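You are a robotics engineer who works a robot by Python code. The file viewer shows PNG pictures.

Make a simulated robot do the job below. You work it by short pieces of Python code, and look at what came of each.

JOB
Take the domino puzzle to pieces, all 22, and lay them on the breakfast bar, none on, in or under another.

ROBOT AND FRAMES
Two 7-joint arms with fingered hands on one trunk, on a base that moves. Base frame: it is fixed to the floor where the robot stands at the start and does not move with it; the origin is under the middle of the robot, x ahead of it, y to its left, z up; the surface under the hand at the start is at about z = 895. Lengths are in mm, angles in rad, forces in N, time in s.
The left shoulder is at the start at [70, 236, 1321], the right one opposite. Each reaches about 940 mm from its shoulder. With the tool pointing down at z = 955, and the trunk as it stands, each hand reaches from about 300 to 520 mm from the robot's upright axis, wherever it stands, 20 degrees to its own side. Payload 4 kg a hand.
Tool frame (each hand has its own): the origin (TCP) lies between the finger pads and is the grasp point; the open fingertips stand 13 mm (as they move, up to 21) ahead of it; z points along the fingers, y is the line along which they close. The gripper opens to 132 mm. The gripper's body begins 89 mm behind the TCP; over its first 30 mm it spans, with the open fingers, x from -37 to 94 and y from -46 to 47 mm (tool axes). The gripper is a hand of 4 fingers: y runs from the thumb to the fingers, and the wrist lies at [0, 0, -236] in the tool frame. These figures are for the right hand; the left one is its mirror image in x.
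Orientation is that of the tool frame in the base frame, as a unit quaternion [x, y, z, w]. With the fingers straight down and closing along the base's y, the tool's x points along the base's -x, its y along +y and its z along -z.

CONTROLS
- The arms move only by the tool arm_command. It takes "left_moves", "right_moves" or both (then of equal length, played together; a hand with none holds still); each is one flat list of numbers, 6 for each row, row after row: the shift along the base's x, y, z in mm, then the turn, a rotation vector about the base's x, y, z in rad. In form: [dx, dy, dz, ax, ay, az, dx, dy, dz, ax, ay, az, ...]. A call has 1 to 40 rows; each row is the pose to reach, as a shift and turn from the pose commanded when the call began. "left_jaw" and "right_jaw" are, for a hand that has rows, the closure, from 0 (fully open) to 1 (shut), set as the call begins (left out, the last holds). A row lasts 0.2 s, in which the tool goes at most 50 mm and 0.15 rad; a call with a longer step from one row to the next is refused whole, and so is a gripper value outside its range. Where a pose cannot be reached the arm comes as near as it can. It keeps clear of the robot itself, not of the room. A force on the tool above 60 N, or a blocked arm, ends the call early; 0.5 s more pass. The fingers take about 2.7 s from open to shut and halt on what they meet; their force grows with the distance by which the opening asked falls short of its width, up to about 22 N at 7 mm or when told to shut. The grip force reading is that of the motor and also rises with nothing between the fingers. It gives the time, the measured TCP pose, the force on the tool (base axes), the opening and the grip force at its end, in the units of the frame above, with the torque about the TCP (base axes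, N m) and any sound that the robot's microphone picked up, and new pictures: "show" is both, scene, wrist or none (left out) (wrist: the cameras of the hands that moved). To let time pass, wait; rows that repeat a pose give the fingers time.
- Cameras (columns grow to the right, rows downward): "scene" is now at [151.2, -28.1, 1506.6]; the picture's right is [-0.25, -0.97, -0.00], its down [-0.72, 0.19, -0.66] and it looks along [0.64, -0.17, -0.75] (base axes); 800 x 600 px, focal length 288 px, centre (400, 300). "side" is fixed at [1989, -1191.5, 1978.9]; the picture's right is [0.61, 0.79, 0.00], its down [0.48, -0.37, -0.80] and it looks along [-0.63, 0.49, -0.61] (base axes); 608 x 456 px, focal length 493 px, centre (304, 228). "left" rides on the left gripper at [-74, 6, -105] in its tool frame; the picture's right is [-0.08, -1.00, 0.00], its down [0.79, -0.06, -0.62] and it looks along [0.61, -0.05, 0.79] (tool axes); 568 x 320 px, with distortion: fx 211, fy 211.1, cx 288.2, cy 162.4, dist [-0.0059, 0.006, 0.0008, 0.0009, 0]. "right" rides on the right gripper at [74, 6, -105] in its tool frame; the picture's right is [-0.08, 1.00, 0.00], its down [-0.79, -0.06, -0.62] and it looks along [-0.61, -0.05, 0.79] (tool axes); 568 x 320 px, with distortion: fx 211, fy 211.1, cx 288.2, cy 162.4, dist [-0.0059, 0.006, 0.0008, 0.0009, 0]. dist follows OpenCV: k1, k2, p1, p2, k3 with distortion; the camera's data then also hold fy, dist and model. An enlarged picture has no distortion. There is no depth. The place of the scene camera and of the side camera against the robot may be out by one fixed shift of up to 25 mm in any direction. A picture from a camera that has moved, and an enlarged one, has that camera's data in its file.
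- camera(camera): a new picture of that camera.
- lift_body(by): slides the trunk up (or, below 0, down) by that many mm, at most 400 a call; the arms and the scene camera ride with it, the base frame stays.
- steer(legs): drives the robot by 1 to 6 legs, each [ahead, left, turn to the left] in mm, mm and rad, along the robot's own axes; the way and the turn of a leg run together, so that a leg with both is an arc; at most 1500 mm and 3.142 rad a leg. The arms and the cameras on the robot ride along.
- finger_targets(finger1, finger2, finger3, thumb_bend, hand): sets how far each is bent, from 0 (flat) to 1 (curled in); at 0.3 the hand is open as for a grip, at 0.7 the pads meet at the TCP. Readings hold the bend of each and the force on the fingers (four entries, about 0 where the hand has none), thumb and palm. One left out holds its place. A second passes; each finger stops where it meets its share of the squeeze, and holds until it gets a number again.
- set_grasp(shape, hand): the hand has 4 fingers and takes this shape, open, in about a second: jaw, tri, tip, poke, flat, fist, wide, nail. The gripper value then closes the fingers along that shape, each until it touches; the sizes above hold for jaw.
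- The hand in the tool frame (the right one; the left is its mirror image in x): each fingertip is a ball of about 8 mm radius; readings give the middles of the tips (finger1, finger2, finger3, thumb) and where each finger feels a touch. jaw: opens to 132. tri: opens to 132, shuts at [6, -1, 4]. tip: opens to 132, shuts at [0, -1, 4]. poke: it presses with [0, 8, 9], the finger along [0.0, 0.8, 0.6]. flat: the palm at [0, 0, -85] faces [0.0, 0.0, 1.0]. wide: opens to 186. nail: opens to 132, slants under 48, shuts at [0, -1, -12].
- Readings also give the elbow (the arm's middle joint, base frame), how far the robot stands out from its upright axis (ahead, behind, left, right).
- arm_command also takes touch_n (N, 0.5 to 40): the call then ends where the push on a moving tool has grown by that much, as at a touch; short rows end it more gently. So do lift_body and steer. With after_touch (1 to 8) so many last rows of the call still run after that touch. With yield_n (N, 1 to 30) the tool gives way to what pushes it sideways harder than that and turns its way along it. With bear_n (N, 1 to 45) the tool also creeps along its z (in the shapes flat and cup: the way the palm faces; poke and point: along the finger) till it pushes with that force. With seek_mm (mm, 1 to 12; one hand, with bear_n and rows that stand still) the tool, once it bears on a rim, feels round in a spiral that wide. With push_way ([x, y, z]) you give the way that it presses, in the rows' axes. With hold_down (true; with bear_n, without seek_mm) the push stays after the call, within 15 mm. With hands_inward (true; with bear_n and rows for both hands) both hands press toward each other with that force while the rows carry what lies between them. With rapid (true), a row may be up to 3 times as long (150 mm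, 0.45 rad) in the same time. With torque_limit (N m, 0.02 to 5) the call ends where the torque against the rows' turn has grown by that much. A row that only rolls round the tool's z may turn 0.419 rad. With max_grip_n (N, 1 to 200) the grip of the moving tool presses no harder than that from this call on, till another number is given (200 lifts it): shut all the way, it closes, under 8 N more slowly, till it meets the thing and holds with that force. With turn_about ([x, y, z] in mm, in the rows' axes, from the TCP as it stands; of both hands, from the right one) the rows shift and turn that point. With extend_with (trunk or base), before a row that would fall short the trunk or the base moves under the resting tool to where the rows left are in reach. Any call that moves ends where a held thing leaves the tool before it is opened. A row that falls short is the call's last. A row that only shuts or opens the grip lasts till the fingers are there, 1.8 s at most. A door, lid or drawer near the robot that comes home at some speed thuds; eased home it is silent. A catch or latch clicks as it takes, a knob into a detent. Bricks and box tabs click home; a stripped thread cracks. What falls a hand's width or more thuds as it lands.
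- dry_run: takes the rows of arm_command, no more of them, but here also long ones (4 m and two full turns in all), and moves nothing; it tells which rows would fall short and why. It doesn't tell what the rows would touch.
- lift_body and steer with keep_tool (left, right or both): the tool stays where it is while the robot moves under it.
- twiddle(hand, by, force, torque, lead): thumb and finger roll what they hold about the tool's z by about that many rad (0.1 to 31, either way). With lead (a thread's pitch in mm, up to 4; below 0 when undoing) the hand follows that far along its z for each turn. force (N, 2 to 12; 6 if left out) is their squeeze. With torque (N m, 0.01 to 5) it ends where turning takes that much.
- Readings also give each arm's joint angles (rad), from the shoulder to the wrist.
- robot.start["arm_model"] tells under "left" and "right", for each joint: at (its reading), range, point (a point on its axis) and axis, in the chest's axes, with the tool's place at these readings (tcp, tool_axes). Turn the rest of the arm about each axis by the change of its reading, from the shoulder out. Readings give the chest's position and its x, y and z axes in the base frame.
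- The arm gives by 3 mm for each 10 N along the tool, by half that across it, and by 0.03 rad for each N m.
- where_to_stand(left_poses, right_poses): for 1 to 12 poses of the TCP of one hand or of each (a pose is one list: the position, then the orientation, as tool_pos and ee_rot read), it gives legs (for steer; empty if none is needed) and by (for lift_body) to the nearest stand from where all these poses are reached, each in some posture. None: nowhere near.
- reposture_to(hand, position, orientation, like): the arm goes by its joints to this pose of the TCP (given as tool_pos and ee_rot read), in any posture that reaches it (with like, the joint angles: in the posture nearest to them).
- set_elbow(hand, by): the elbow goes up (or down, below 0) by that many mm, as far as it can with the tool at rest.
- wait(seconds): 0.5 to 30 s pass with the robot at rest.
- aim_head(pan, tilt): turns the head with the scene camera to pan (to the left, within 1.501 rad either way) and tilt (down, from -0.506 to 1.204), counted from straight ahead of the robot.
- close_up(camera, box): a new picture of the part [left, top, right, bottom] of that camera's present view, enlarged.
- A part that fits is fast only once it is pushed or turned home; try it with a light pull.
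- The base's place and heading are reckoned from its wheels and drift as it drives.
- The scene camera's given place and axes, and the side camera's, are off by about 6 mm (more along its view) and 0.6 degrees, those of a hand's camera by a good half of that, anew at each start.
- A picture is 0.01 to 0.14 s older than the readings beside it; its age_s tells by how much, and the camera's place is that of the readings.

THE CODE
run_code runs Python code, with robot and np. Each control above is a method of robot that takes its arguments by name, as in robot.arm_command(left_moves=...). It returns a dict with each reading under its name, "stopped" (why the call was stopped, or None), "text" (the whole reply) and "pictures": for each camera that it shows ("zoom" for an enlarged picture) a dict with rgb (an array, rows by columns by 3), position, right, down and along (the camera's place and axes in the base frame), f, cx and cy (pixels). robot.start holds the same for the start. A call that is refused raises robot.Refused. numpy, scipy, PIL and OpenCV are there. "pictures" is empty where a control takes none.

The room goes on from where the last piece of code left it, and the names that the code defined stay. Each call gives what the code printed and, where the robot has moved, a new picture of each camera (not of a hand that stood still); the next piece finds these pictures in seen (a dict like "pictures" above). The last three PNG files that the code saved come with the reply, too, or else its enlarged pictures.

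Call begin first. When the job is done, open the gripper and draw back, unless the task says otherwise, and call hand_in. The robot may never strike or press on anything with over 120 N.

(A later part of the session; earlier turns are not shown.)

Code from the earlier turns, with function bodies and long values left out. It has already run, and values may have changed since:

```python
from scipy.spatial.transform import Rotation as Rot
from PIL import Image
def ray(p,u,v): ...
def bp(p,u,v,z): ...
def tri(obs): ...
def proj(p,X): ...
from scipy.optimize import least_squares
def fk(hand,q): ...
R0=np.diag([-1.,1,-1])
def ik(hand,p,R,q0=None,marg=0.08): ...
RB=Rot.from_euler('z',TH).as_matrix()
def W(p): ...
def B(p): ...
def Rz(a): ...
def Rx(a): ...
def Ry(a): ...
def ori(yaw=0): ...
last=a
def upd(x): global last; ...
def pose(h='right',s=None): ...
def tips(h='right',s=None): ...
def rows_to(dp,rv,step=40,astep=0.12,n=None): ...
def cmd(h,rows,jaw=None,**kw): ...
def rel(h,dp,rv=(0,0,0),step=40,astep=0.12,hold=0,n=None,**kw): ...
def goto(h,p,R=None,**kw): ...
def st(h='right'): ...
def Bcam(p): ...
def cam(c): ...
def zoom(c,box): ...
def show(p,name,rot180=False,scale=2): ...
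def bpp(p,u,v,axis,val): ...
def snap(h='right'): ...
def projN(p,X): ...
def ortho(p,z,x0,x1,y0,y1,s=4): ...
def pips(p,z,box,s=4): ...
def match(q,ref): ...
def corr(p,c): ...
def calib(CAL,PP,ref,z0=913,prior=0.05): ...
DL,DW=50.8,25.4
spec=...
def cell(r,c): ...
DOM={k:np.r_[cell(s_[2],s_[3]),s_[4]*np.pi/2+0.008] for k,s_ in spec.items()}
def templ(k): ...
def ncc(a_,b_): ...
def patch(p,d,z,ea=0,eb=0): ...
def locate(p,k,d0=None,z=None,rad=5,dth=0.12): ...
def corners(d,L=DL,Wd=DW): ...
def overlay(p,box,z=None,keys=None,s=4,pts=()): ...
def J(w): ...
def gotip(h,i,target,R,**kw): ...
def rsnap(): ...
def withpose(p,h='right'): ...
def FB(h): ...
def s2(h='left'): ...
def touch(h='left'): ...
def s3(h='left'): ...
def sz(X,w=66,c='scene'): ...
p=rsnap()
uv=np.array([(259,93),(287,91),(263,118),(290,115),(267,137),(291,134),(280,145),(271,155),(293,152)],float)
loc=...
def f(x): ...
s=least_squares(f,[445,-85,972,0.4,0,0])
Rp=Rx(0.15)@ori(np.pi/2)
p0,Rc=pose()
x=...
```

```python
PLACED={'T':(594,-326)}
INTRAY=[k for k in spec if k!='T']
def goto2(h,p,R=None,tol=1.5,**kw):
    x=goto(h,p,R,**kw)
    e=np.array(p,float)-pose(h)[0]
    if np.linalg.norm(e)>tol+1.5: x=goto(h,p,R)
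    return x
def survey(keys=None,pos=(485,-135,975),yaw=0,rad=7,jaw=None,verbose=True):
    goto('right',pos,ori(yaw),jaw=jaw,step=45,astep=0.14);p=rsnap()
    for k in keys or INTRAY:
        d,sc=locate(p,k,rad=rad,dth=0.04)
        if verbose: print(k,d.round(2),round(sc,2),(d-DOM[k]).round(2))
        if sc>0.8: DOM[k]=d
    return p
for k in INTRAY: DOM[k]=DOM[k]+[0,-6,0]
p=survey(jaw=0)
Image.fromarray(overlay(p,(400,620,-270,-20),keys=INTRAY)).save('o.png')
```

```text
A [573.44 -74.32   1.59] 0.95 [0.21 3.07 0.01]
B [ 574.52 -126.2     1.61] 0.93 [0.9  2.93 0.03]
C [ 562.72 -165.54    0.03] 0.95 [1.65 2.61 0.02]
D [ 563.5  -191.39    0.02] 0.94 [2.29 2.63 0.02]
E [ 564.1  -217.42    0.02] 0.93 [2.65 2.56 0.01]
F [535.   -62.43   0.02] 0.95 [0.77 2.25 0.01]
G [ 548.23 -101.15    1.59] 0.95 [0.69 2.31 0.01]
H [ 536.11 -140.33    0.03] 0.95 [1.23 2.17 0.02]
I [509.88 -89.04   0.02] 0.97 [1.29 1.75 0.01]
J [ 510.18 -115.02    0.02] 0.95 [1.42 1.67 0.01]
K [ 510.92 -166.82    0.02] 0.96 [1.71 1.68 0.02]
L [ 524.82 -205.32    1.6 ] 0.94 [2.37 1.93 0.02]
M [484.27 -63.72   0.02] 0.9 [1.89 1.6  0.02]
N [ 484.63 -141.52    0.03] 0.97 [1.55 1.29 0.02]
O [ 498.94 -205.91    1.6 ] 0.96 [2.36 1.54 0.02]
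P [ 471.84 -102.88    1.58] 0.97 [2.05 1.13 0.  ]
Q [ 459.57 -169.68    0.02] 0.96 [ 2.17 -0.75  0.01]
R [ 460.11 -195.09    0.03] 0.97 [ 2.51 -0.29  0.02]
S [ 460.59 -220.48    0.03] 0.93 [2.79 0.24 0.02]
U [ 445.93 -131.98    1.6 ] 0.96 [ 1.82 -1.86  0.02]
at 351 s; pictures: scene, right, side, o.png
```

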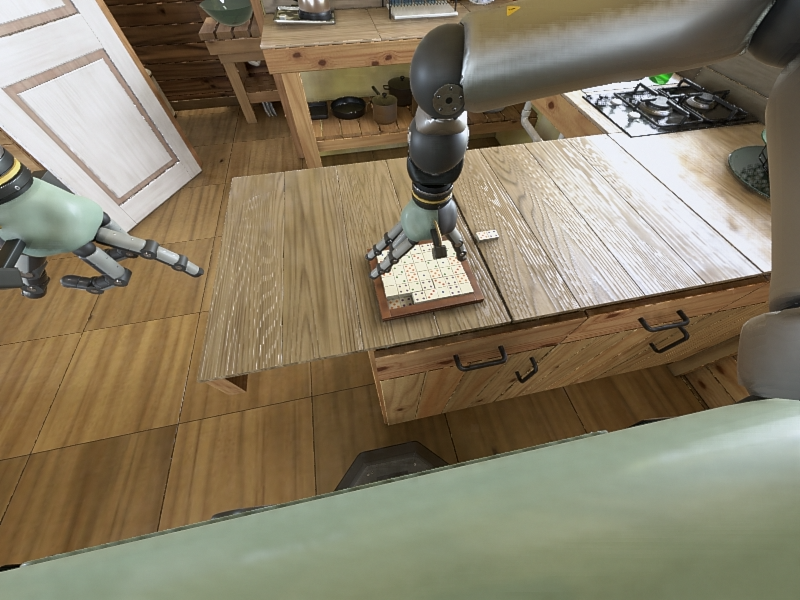

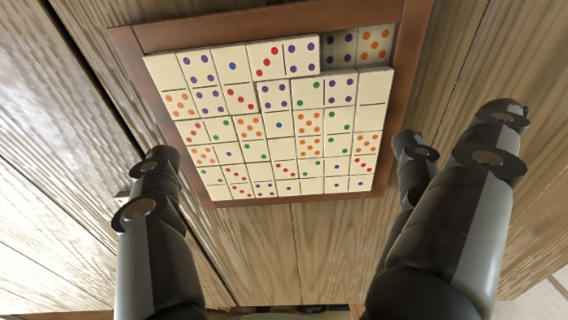

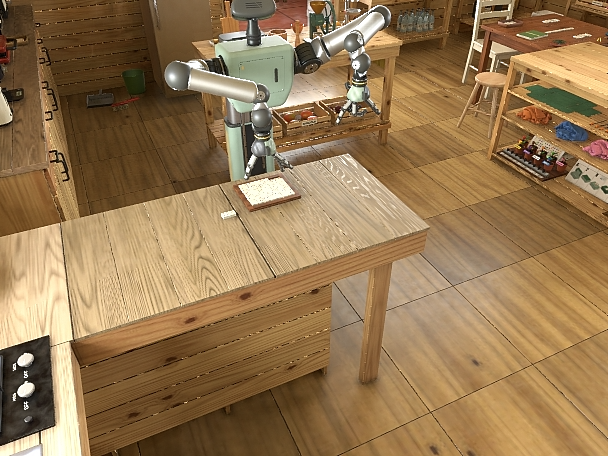

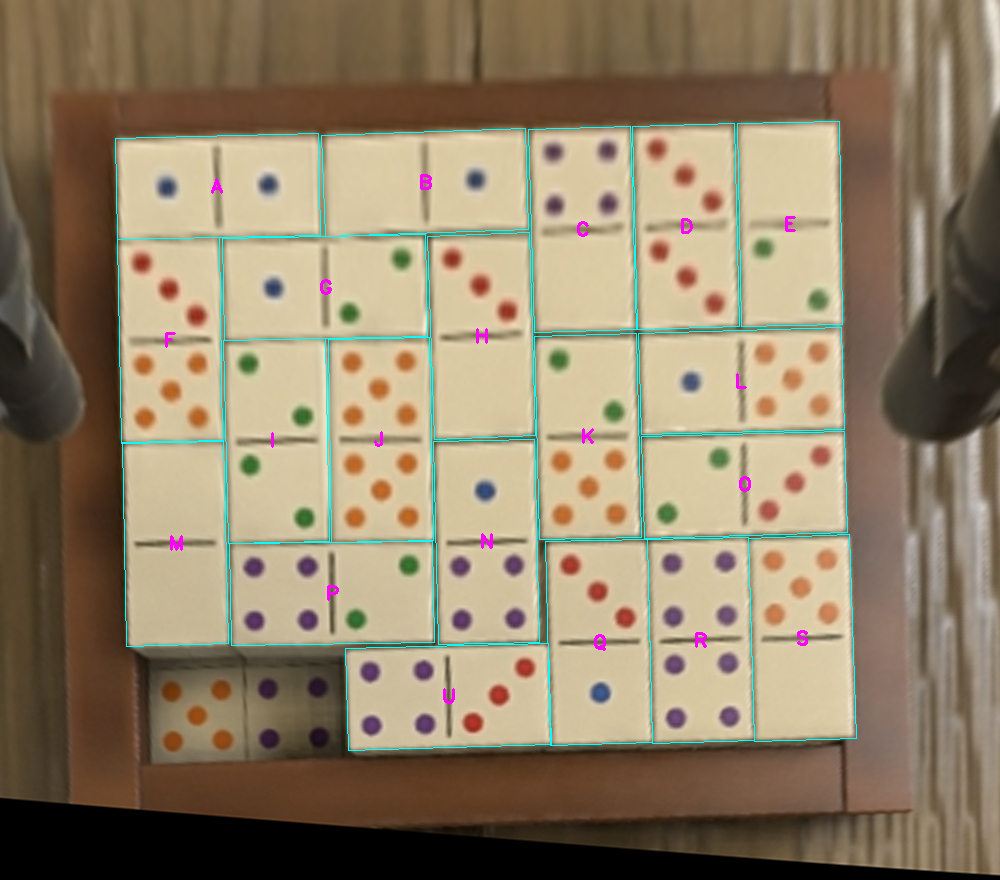

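```python
TRAY=np.array([510.7,-141.3,0.023])
def tc(r,c):
    a=TRAY[2];v=np.array([(3.5-r)*25.9,(4-c)*25.9]);return TRAY[:2]+np.array([np.cos(a)*v[0]-np.sin(a)*v[1],np.sin(a)*v[0]+np.cos(a)*v[1]])
def Rdrag(yaw): return Rz(yaw)@Rx(0.08)@R0
print(Rdrag(0)@np.array(last['right_fingertips']).T)
def sT(): print('  thumb',tips()[3].round(1),'F',FB('right').round(1),'ff',last['right_finger forces'],touch('right'),'t',last['time'])
Rd=Rdrag(0)
gotip('right',3,[*DOM['U'][:2],932],Rd,step=20,hold=1);sT()
e=DOM['U'][:2]-tips()[3][:2]
rel('right',[*e,-3],hold=0);sT()
rel('right',[0,0,-12],step=1.5,touch_n=2);sT()
z1=sz([445,-130,915],50)
```

```text
[[-22.8    -0.1    22.6    -0.1  ]
 [100.838  73.932 100.906 -74.54 ]
 [ 19.822   1.312  20.229  -9.989]]
  thumb [ 445.4 -131.3  932.3] F [ 0.2 -0.8  0.4] ff [0.0, 0.2, 0.0, 0.0, 0.0, 0.0] None t 352.8
  thumb [ 445.9 -133.3  930.1] F [-0.1 -0.6 -0.1] ff [0.1, 0.0, 0.0, 0.0, 0.0, 0.1] None t 353.2
STOP: stopped in row 7 (right hand): the force on the tool changed by as much as was asked; the commanded pose now lies on the row's line, as far along as the tool got
  thumb [ 448.3 -133.8  923.3] F [0.9 0.5 1.3] ff [0.1, 0.0, 0.0, 0.1, 1.1, 0.0] [-, -, -, [-0.2, -76.8, 12.3]] t 355.1
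at 355 s; pictures: scene, right, side, 459_zoom.png
```

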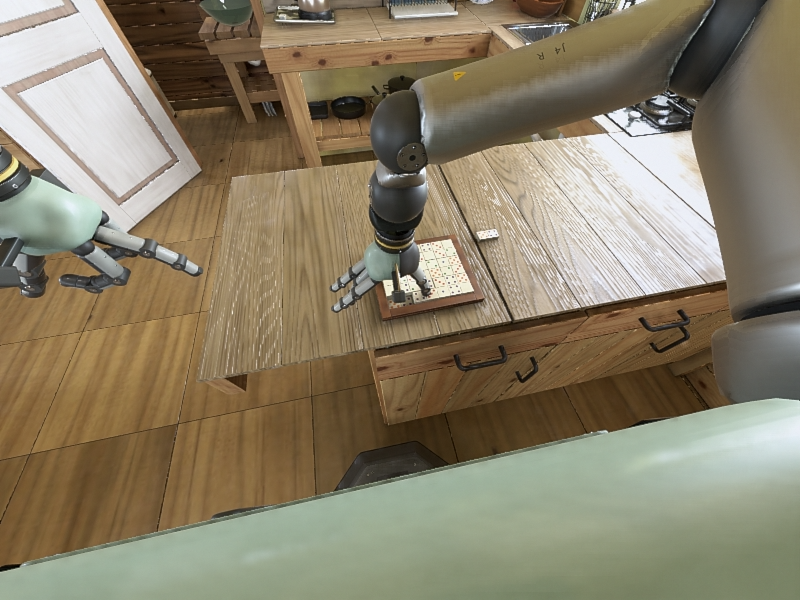

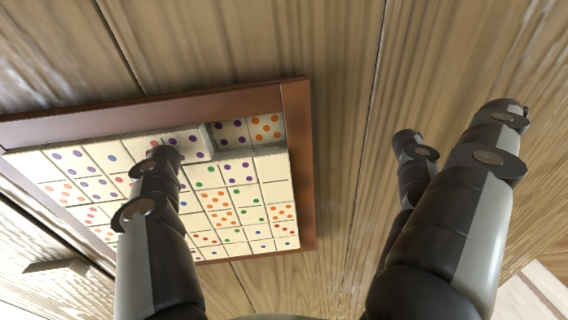

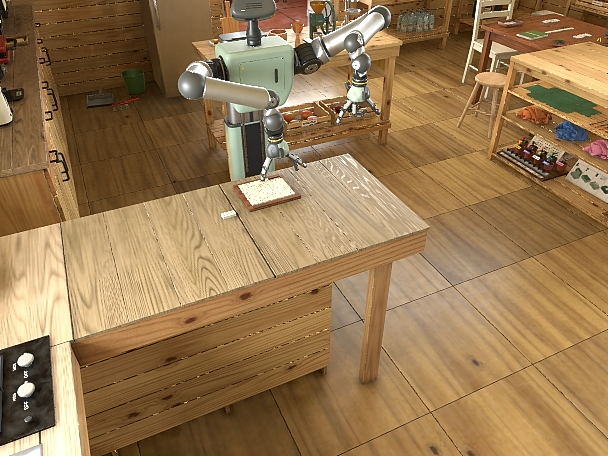

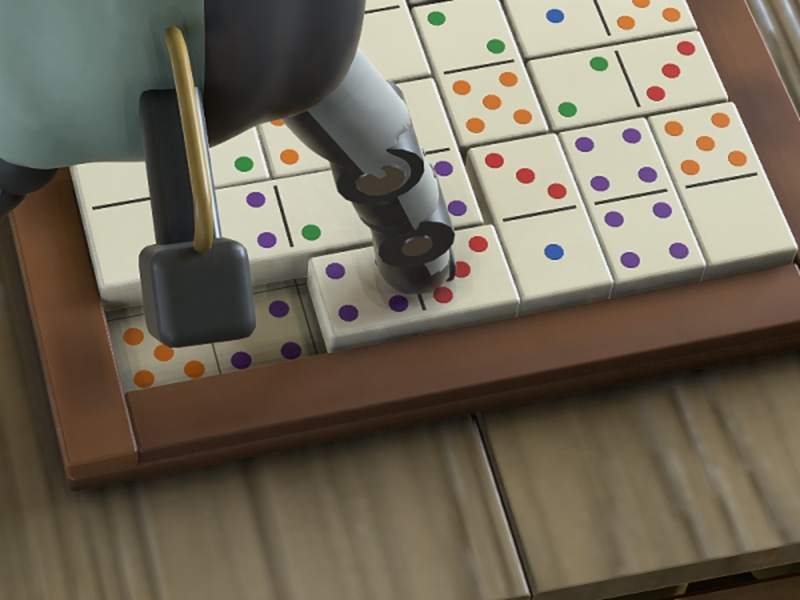

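```python
rel('right',[-1.2,28,0],step=4,bear_n=2.5,hold=1);sT()
rel('right',[0,0,20],step=10)
goto('right',[455,-105,965],ori(0),jaw=J(58),hold=3)
p=rsnap();d,sc=locate(p,'U',DOM['U']+[0,27,0],rad=12);print(d,sc,d-DOM['U']);DOM['U']=d
print(last['right_fingertips'],last['right_width'])
Image.fromarray(overlay(p,(400,520,-200,-20),keys='UPMNQ',s=5)).save('o.png')
```

```text
thumb [ 445.5 -101.9  923.7] F [-0.6 -0.1  2.4] ff [0.1, 0.0, 0.1, 0.1, 2.3, 0.0] [-, -, -, [0.4, -76.4, 12.2]] t 357.1
[ 444.208 -102.164    1.602] 0.9681968688964844 [-1.726 29.812  0.004]
[[23.1, 98.9, -9.0], [0.6, 36.1, 4.7], [-23.2, 99.8, -8.8], [-0.4, -43.2, 4.5]] 60.8
at 360 s; pictures: scene, right, side, o.png
```

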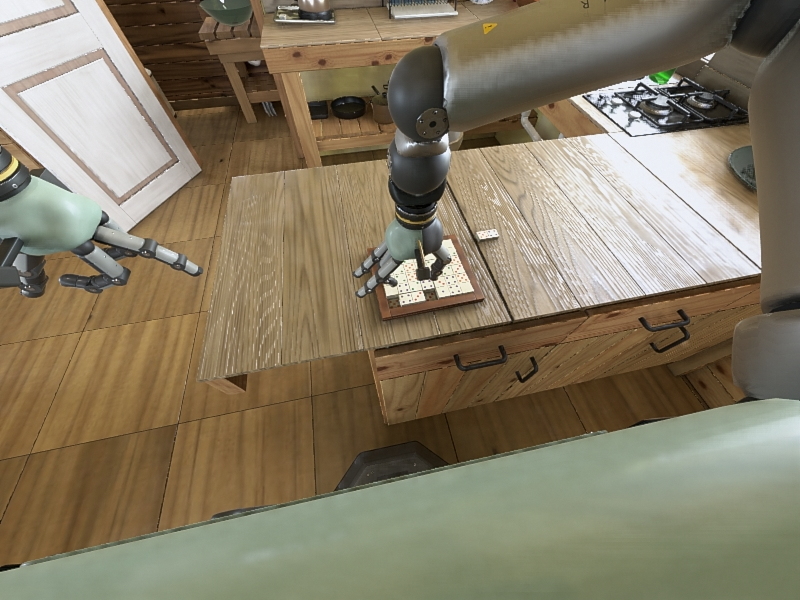

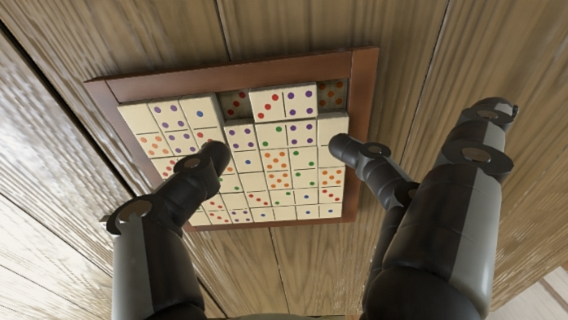

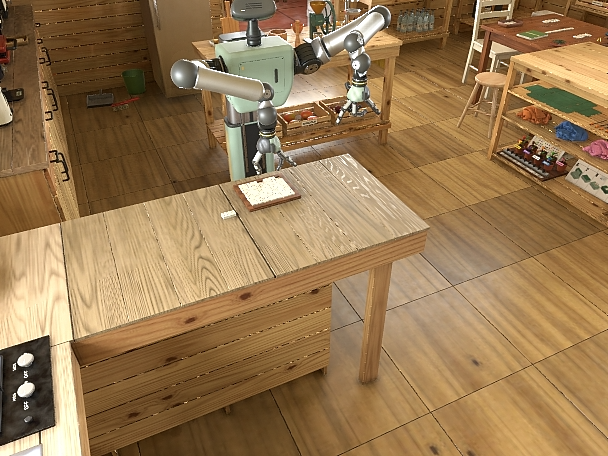

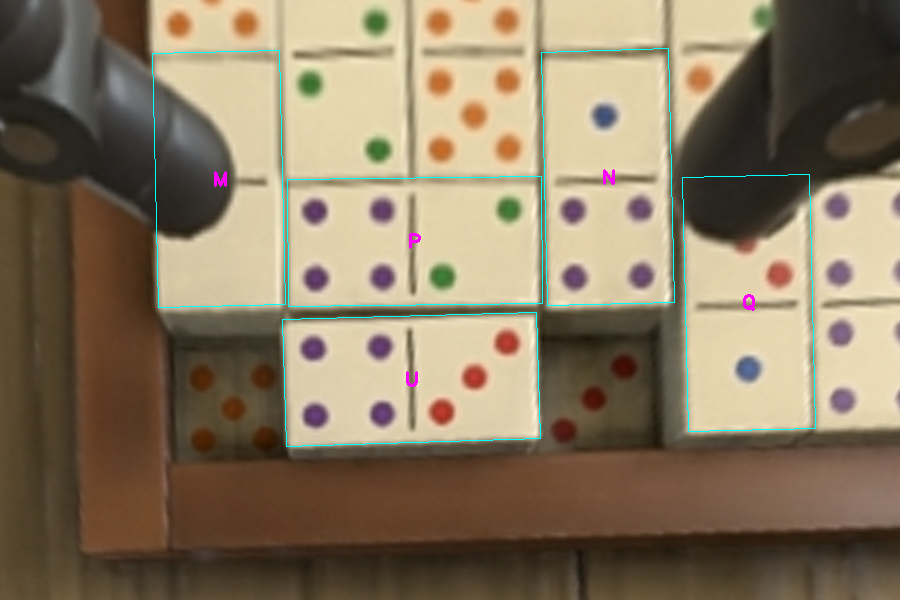

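```python
def gapc():
    t=np.array(last['right_fingertips']);return np.array([(t[1,0]+t[3,0])/2,((t[1,1]-8)+(t[3,1]+9.5))/2,0])
d=DOM['U'];Rg=ori(d[2]-np.pi/2)
goto('right',[d[0],d[1]-0.7,936],Rg,step=15,hold=2,jaw=J(57));print(last['right_fingertips'],last['right_width'],gapc());st()
e=np.r_[d[0],d[1]-0.7,0]-pose()[0]*[1,1,0];print(e)
rel('right',[e[0]*0.6,e[1]*0.6,-4])
rel('right',[0,0,-20],step=2,touch_n=2);st();print(touch('right'),tips()[[1,3]])
z1=sz([445,-102,910],90,'right');show(z1,'r.png',True)
```

```text
[[23.1, 98.9, -9.0], [0.6, 36.1, 4.7], [-23.2, 99.8, -8.8], [0.0, -38.9, 3.8]] 57.3 [ 0.3  -0.65  0.  ]
right p [ 444.2 -104.2  937.5] rv [0.004 0.    0.026] F [-0.3   0.25 -0.39] w 57.3 ff [0.0, 0.0, 0.0, 0.1, 0.1, 0.0] t 361.2
[0.03  1.386 0.   ]
STOP: stopped in row 9 (right hand): the force on the tool changed by as much as was asked; the commanded pose now lies on the row's line, as far along as the tool got
right p [ 443.5 -102.8  917.5] rv [0.004 0.    0.026] F [-0.42 -0.41 -0.3 ] w 57.3 ff [0.0, 0.2, 0.0, 0.0, 0.0, 0.0] t 364.2
None [[ 441.985  -66.672  912.944]
 [ 444.513 -141.634  913.545]]
at 364 s; pictures: scene, right, side, r.png
```

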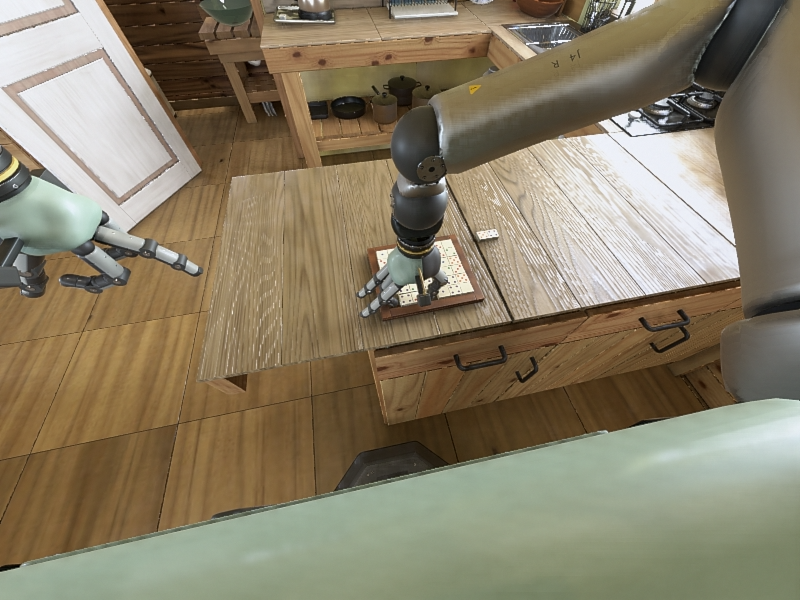

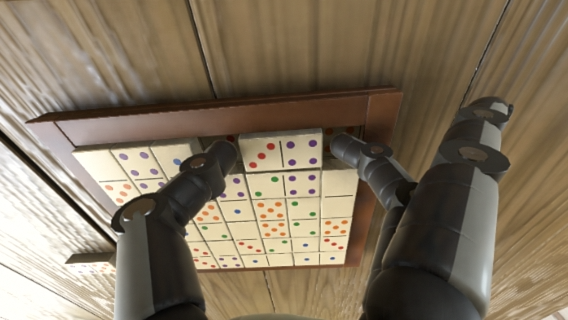

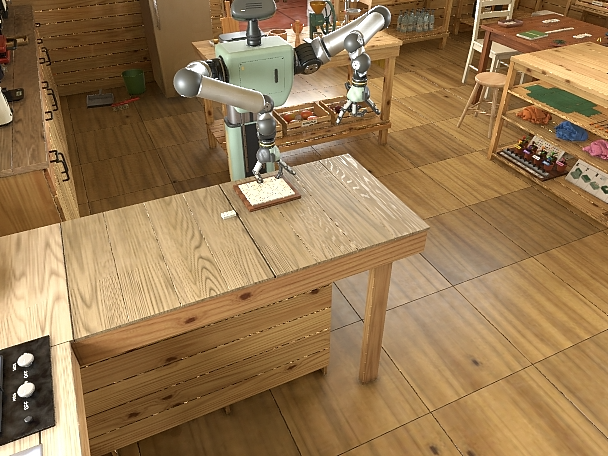

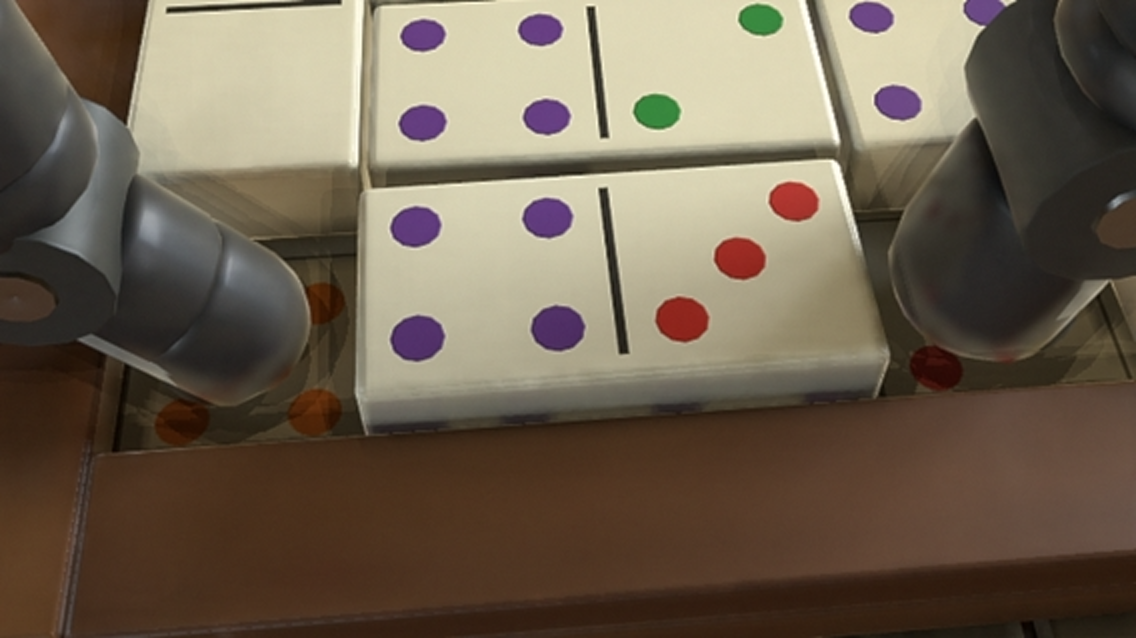

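```python
x=rel('right',[0,0,0],hold=3,jaw=J(41),max_grip_n=8);st();print(touch('right'),x['right_fingertips'])
rel('right',[0,0,14],step=4);st();print(touch('right'))
rel('right',[0,0,30],step=10);st();print(touch('right'))
z1=sz(pose()[0],90,'right');show(z1,'r.png',True)
```

```text
right p [ 443.5 -102.8  917.5] rv [0.004 0.    0.026] F [ 0.1  -0.03 -0.07] w 45.1 ff [0.0, 7.4, 0.1, 0.1, 7.4, 0.0] t 366.1
[-, [0.7, 24.7, 4.6], -, [0.1, -25.6, 3.4]] [[22.1, 88.8, -0.8], [0.0, 29.9, 5.3], [-23.0, 81.3, 2.7], [-0.1, -32.8, 3.4]]
right p [ 443.6 -104.1  932.1] rv [0.004 0.    0.026] F [-0.29  0.34 -0.7 ] w 45.1 ff [0.0, 7.4, 0.1, 0.1, 7.4, 0.0] t 367.3
[-, [-0.8, 25.4, 4.5], -, [-0.2, -24.7, 3.9]]
right p [ 444.9 -102.   961.6] rv [0.004 0.    0.026] F [ 0.    0.41 -0.6 ] w 45.1 ff [0.0, 7.3, 0.1, 0.1, 7.4, 0.0] t 368.4
[-, [0.4, 24.3, 4.4], -, [0.5, -24.9, 4.0]]
at 368 s; pictures: scene, right, side, r.png
```

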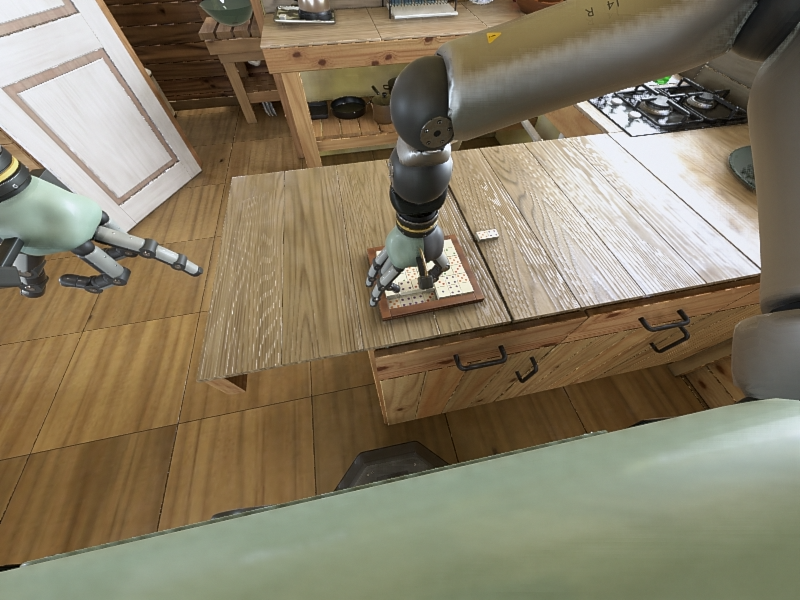

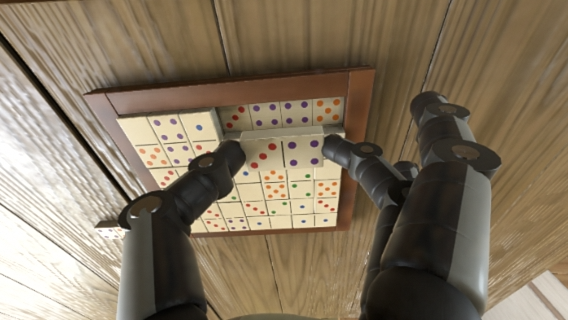

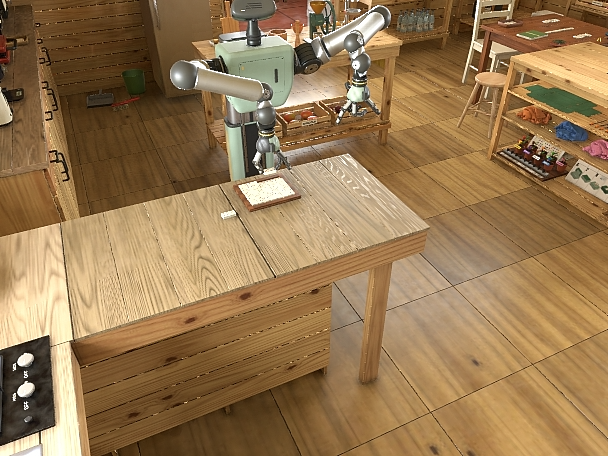

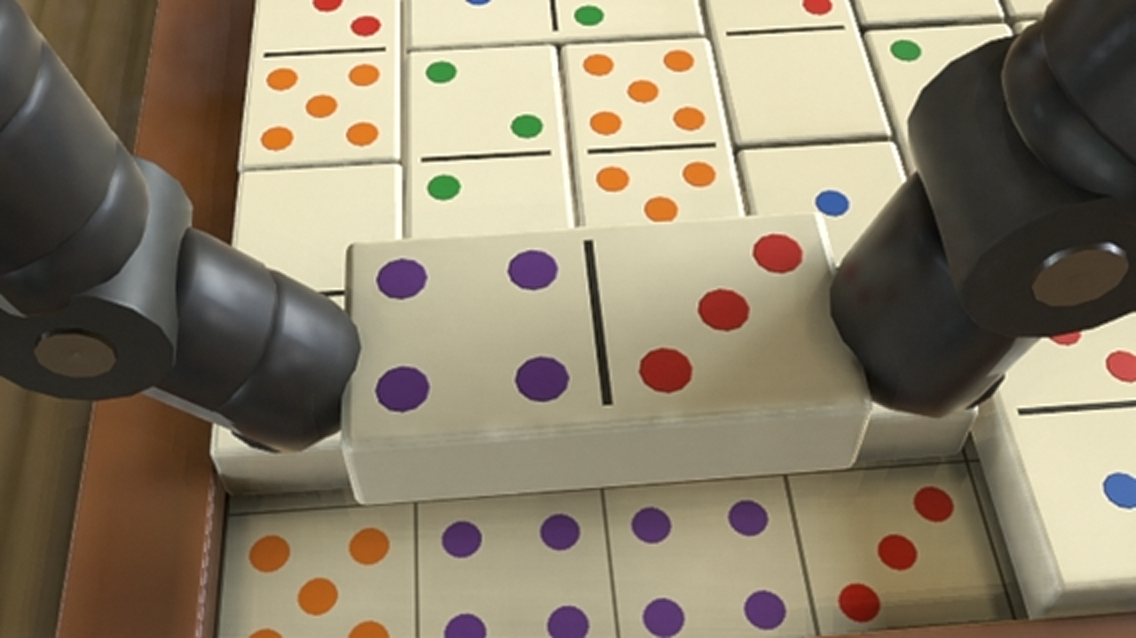

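```python
def held():
    ff=last['right_finger forces'];return ff[1]>2 and ff[4]>2
def place(k,x,y,yaw,wopen,zup=962):
    goto('right',[x,y,zup],ori(yaw),step=40,astep=0.14)
    if not held(): st();raise RuntimeError('lost '+k)
    goto('right',[x,y,916],ori(yaw),step=16)
    r_=rel('right',[0,0,-14],step=2,touch_n=2);z=pose()[0][2]
    if not r_['stopped'] or z>913.5: st();raise RuntimeError('odd touch')
    rel('right',[0,0,0],hold=1,jaw=J(wopen))
    ff=last['right_finger forces']
    if max(ff[1],ff[4])>2: rel('right',[0,0,0.5],hold=2)
    pl=pose()[0]
    rel('right',[0,0,50],step=17)
    PLACED[k]=(pl[0],pl[1]);INTRAY.remove(k);print('placed',k,pl.round(1),'t',last['time'])
def drag(k,way,yaw=0,off=(0,0),F=2.5):
    Rd=Rdrag(yaw);c=DOM[k][:2]+np.array(off)
    t=np.array([0,-75.8,4.2]);P=np.r_[c,960]-Rd@t
    goto('right',P,Rd,jaw=0,step=45,astep=0.14)
    for i in range(4):
        if last['right_width']>125:break
        rel('right',[0,0,0],hold=2)
    gotip('right',3,[*c,930],Rd,step=15)
    e=c-tips()[3][:2]
    rel('right',[*(e*0.7),-10],step=2,touch_n=1.5)
    z=tips()[3][2]
    if abs(z-923.5)>3: sT();raise RuntimeError('odd height')
    rows=[];cur=np.zeros(2)
    for w in way:
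        tgt=np.array(w)-DOM[k][:2];n=max(1,int(np.ceil(np.linalg.norm(tgt-cur)/5)))
        rows+=[np.r_[RB@np.r_[cur+(tgt-cur)*i/n,0],0,0,0] for i in range(1,n+1)];cur=tgt
    rows+=[rows[-1]]
    cmd('right',rows,bear_n=F);sT()
    DOM[k]=np.r_[way[-1],DOM[k][2]]
    rel('right',[0,0,20],step=10)
def aim(k,yaw,w):
    d=DOM[k];back=Rz(yaw)@np.array([8,0,0])
    goto('right',np.r_[d[:2],962]+back,ori(yaw),jaw=J(w),step=40,astep=0.14,hold=2)
    p=rsnap();d2,sc=locate(p,k,rad=9,dth=0.28)
    print(k,d2.round(2),'score',round(sc,2),'diff',(d2-d).round(2))
    if sc<0.75: raise RuntimeError('not found')
    DOM[k]=d2;return p
def pick(k,yaw,along,clear=7,shift=0):
    d=DOM[k];a_=d[2]-(np.pi/2 if along else 0);a_=yaw+(a_-yaw+np.pi/2)%np.pi-np.pi/2
    w=(DL if along else DW);Rg=ori(a_);c=np.r_[d[:2],0]+Rg[:,1]*shift
    goto('right',c+[0,0,935],Rg,step=15,hold=1,jaw=J(w+clear))
    e=(c-pose()[0])*[1,1,0]
    rel('right',e*0.6+[0,0,-3])
    r_=rel('right',[0,0,-20],step=2.5,touch_n=2);z=pose()[0][2]
    print('down',pose()[0].round(1),touch('right'))
    if z>920: st();rel('right',[0,0,25],step=10);raise RuntimeError('stopped high')
    rel('right',[0,0,0],hold=2,jaw=J(w-10),max_grip_n=8)
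    if not held(): rel('right',[0,0,0],hold=2)
    print('grip',last['right_width'],last['right_finger forces'])
    rel('right',[0,0,15],step=5)
    rel('right',[0,0,30],step=15)
    if not held(): st();raise RuntimeError('not held')
place('U',600,45,0,62)
drag('P',[np.array([444.5,-104.5])])
p=aim('P',0,57.5)
Image.fromarray(overlay(p,(400,520,-200,-20),keys='PMNQ',s=5)).save('o.png')
```

```text
STOP: stopped in row 5 (right hand): the force on the tool changed by as much as was asked; the commanded pose now lies on the row's line, as far along as the tool got
placed U [602.3  46.3 909.4] t 376.4
STOP: stopped in row 6 (right hand): the force on the tool changed by as much as was asked; the commanded pose now lies on the row's line, as far along as the tool got
  thumb [ 444.8 -105.8  921.2] F [0.9 0.8 2.8] ff [0.0, 0.0, 0.0, 0.0, 2.7, 0.0] [-, -, -, [0.5, -76.6, 12.3]] t 382.4
P [ 445.56 -106.41    1.57] score 0.97 diff [ 1.06 -1.91 -0.01]
at 386 s; pictures: scene, right, side, o.png
```

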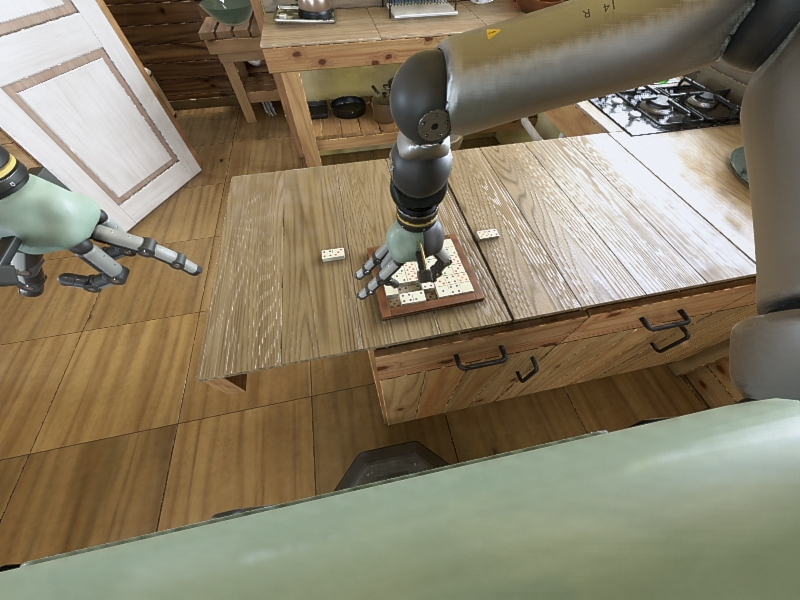

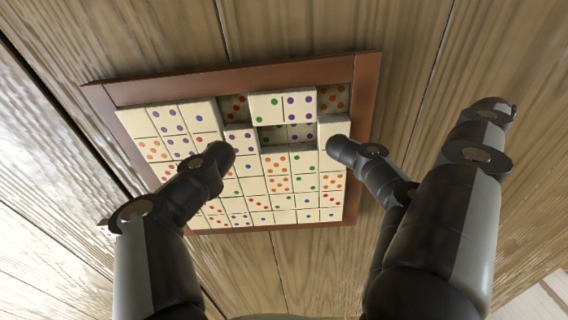

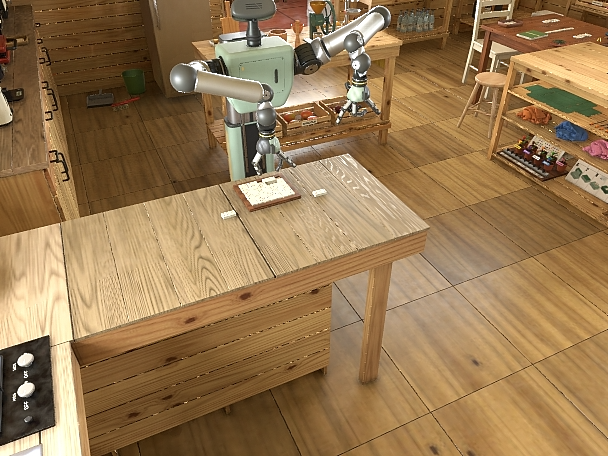

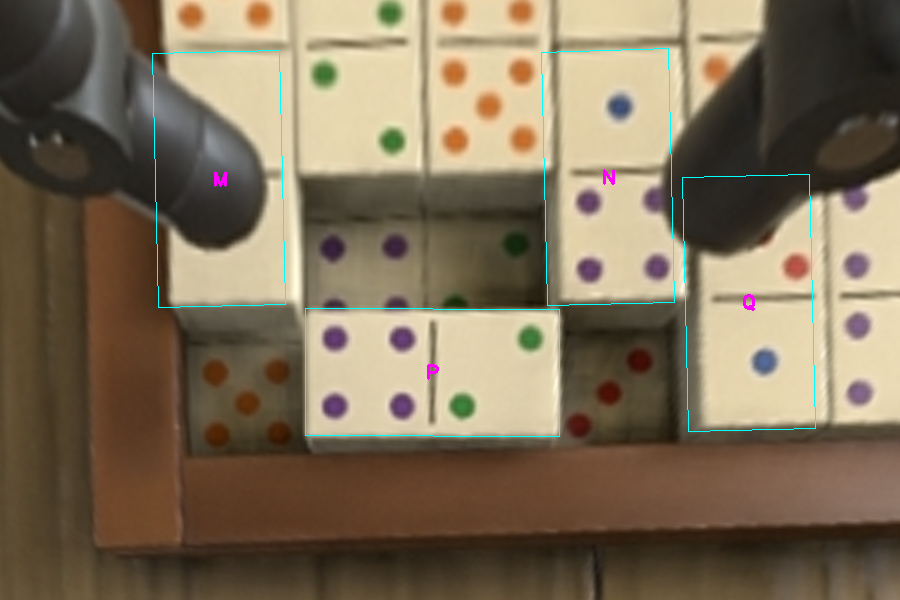

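```python
_cmd=cmd
def cmd(h,rows,jaw=None,**kw):
    k={h+'_moves':[float(x) for x in np.ravel(rows)]}
    if jaw is not None: k[h+'_jaw']=float(jaw)
    x=upd(robot.arm_command(**k,**kw))
    if x['stopped'] and not('touch_n' in kw and 'changed by as much' in x['stopped']): print('STOP:',x['stopped'])
    return x
def pick(k,yaw,along,clear=7,shift=0):
    d=DOM[k];a_=d[2]-(np.pi/2 if along else 0);a_=yaw+(a_-yaw+np.pi/2)%np.pi-np.pi/2
    w=(DL if along else DW);Rg=ori(a_);c=np.r_[d[:2],0]+Rg[:,1]*shift
    goto('right',c+[0,0,935],Rg,step=15,hold=1,jaw=J(w+clear))
    e=(c-pose()[0])*[1,1,0]
    rel('right',e*0.35+[0,0,-3])
    r_=rel('right',[0,0,-20],step=2.5,touch_n=2);z=pose()[0][2]
    print('down',pose()[0].round(1),touch('right'))
    if z>920: st();rel('right',[0,0,25],step=10);raise RuntimeError('stopped high')
    rel('right',[0,0,0],hold=1,jaw=J(w-10),max_grip_n=8)
    if not held(): rel('right',[0,0,0],hold=2)
    print('grip',last['right_width'],last['right_finger forces'])
    rel('right',[0,0,15],step=5)
    rel('right',[0,0,30],step=15)
    if not held(): st();raise RuntimeError('not held')
pick('P',0,True)
place('P',545,45,0,62)
p=survey(keys=list('MIJNQK'),pos=(480,-120,972),jaw=0)
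Image.fromarray(overlay(p,(400,620,-270,-20),keys=INTRAY)).save('o.png')
```

```text
down [ 444.7 -105.2  917.4] None
grip 46.4 [0.0, 7.1, 0.1, 0.0, 7.1, 0.0]
placed P [544.8  47.  909.9] t 399.6
M [483.57 -62.99   0.02] 0.88 [-0.7   0.73 -0.  ]
I [509.73 -88.21   0.02] 0.97 [-0.15  0.83  0.  ]
J [ 510.   -114.41    0.02] 0.94 [-0.18  0.61  0.  ]
N [ 484.26 -141.16    0.02] 0.98 [-0.38  0.36 -0.  ]
Q [ 459.06 -169.52    0.02] 0.96 [-0.51  0.16  0.  ]
K [ 510.74 -166.61    0.03] 0.96 [-0.19  0.21  0.  ]
at 401 s; pictures: scene, right, side, o.png
```

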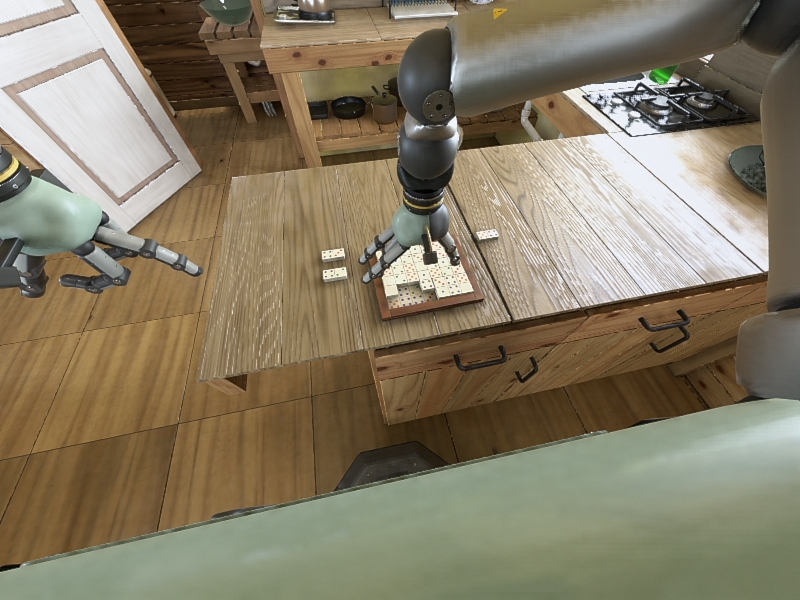

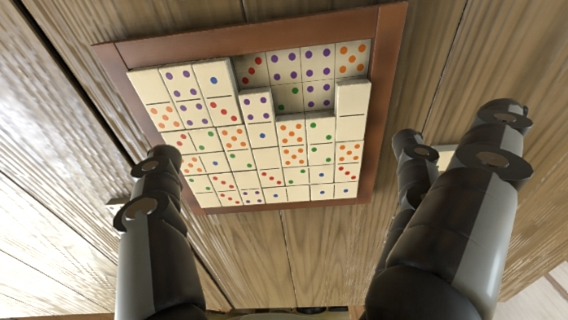

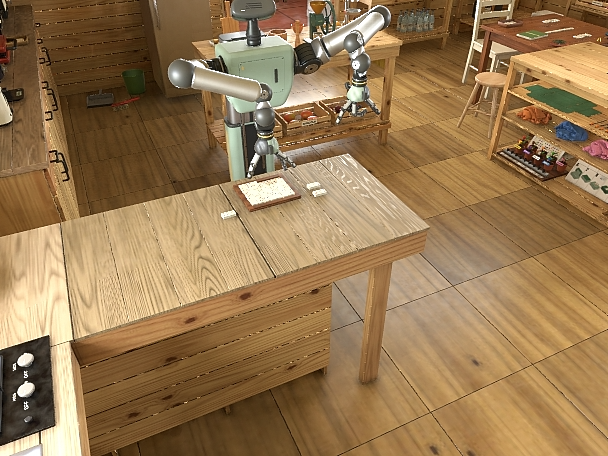

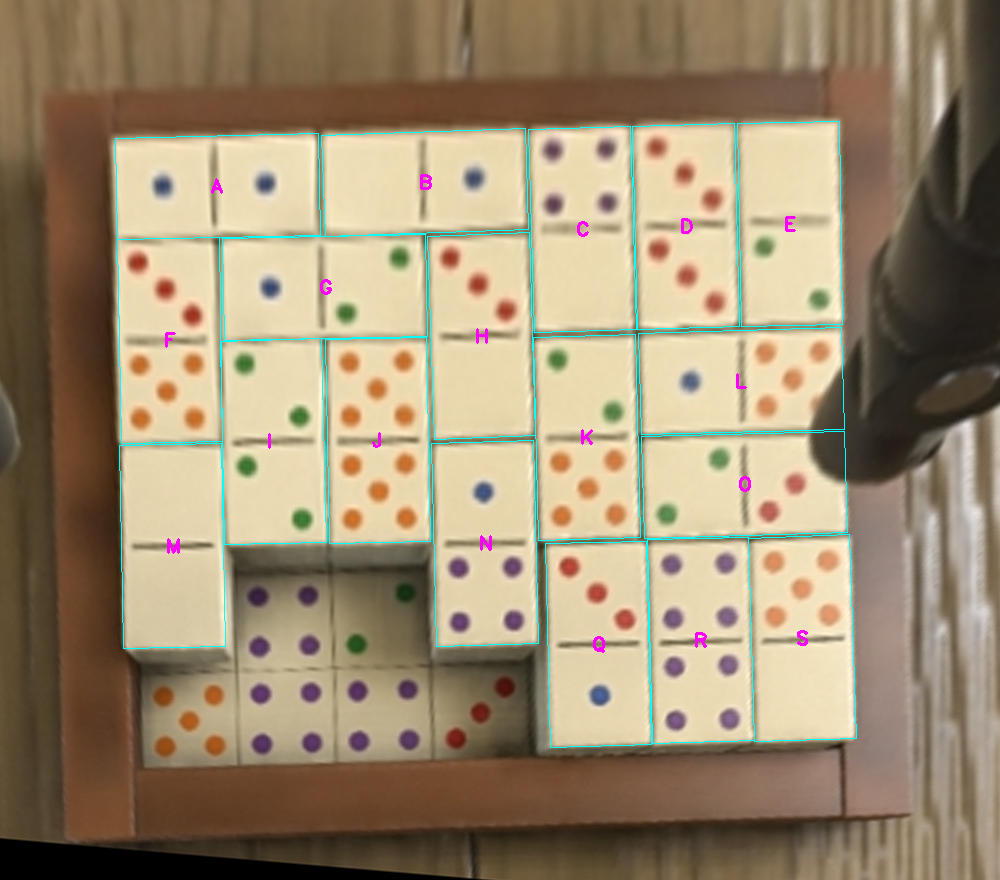

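```python
drag('M',[np.array([456.8,-63.6]),np.array([457.3,-89.8])])
p=aim('M',0,32.5)
Image.fromarray(overlay(p,(400,520,-200,-20),keys='MNQ',s=5)).save('o.png')
```

```text
thumb [457.3 -90.3 921.9] F [0.  1.2 4. ] ff [0.0, 0.0, 0.0, 0.0, 3.6, 0.0] [-, -, -, [-0.4, -77.3, 11.4]] t 408.3
M [457.57 -92.44   0.03] score 0.96 diff [ 0.27 -2.64  0.01]
at 411 s; pictures: scene, right, side, o.png
```

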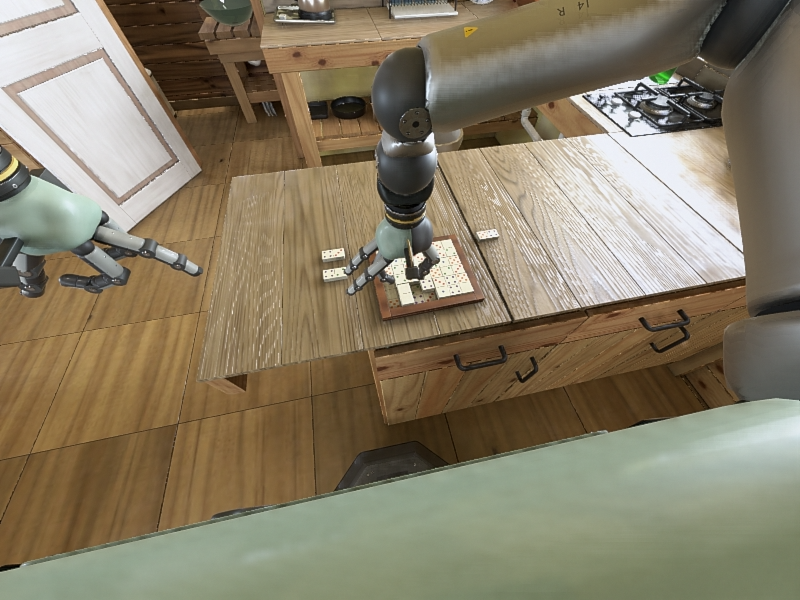

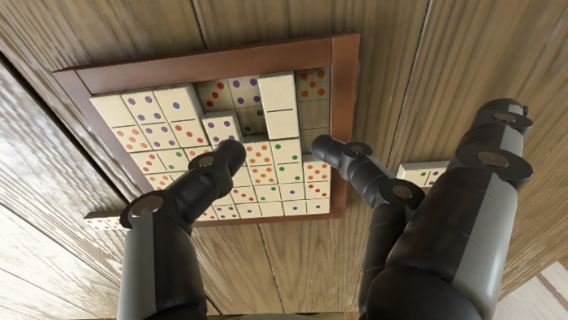

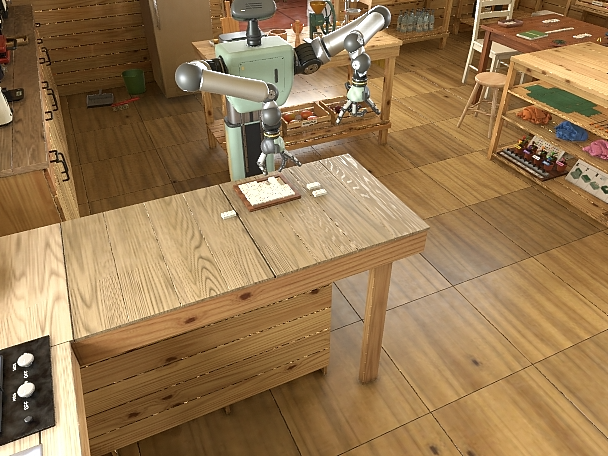

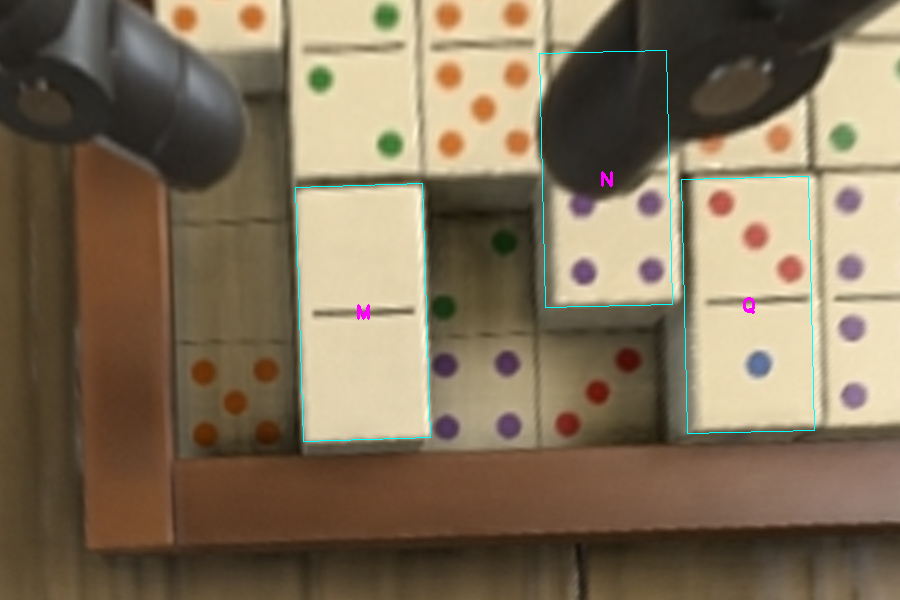

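```python
DOM['M'][0]-=3
pick('M',0,False,clear=6.5)
place('M',470,38,0,37)
drag('N',[np.array([457.5,-141.5]),np.array([457.5,-95])])
p=aim('N',0,35)
Image.fromarray(overlay(p,(400,520,-200,-20),keys='NQ',s=5)).save('o.png')
```

```text
down [455.6 -90.  916.6] None
grip 23.7 [0.0, 6.5, 0.1, 0.0, 6.6, 0.0]
placed M [471.   37.5 910.1] t 426.2
  thumb [457.8 -96.8 923.3] F [-0.4 -0.6  1.5] ff [0.1, 0.1, 0.0, 0.0, 2.0, 0.1] [-, -, -, [0.0, -76.2, 11.6]] t 434.6
N [456.87 -96.06   0.01] score 0.97 diff [-0.63 -1.06 -0.02]
at 437 s; pictures: scene, right, side, o.png
```

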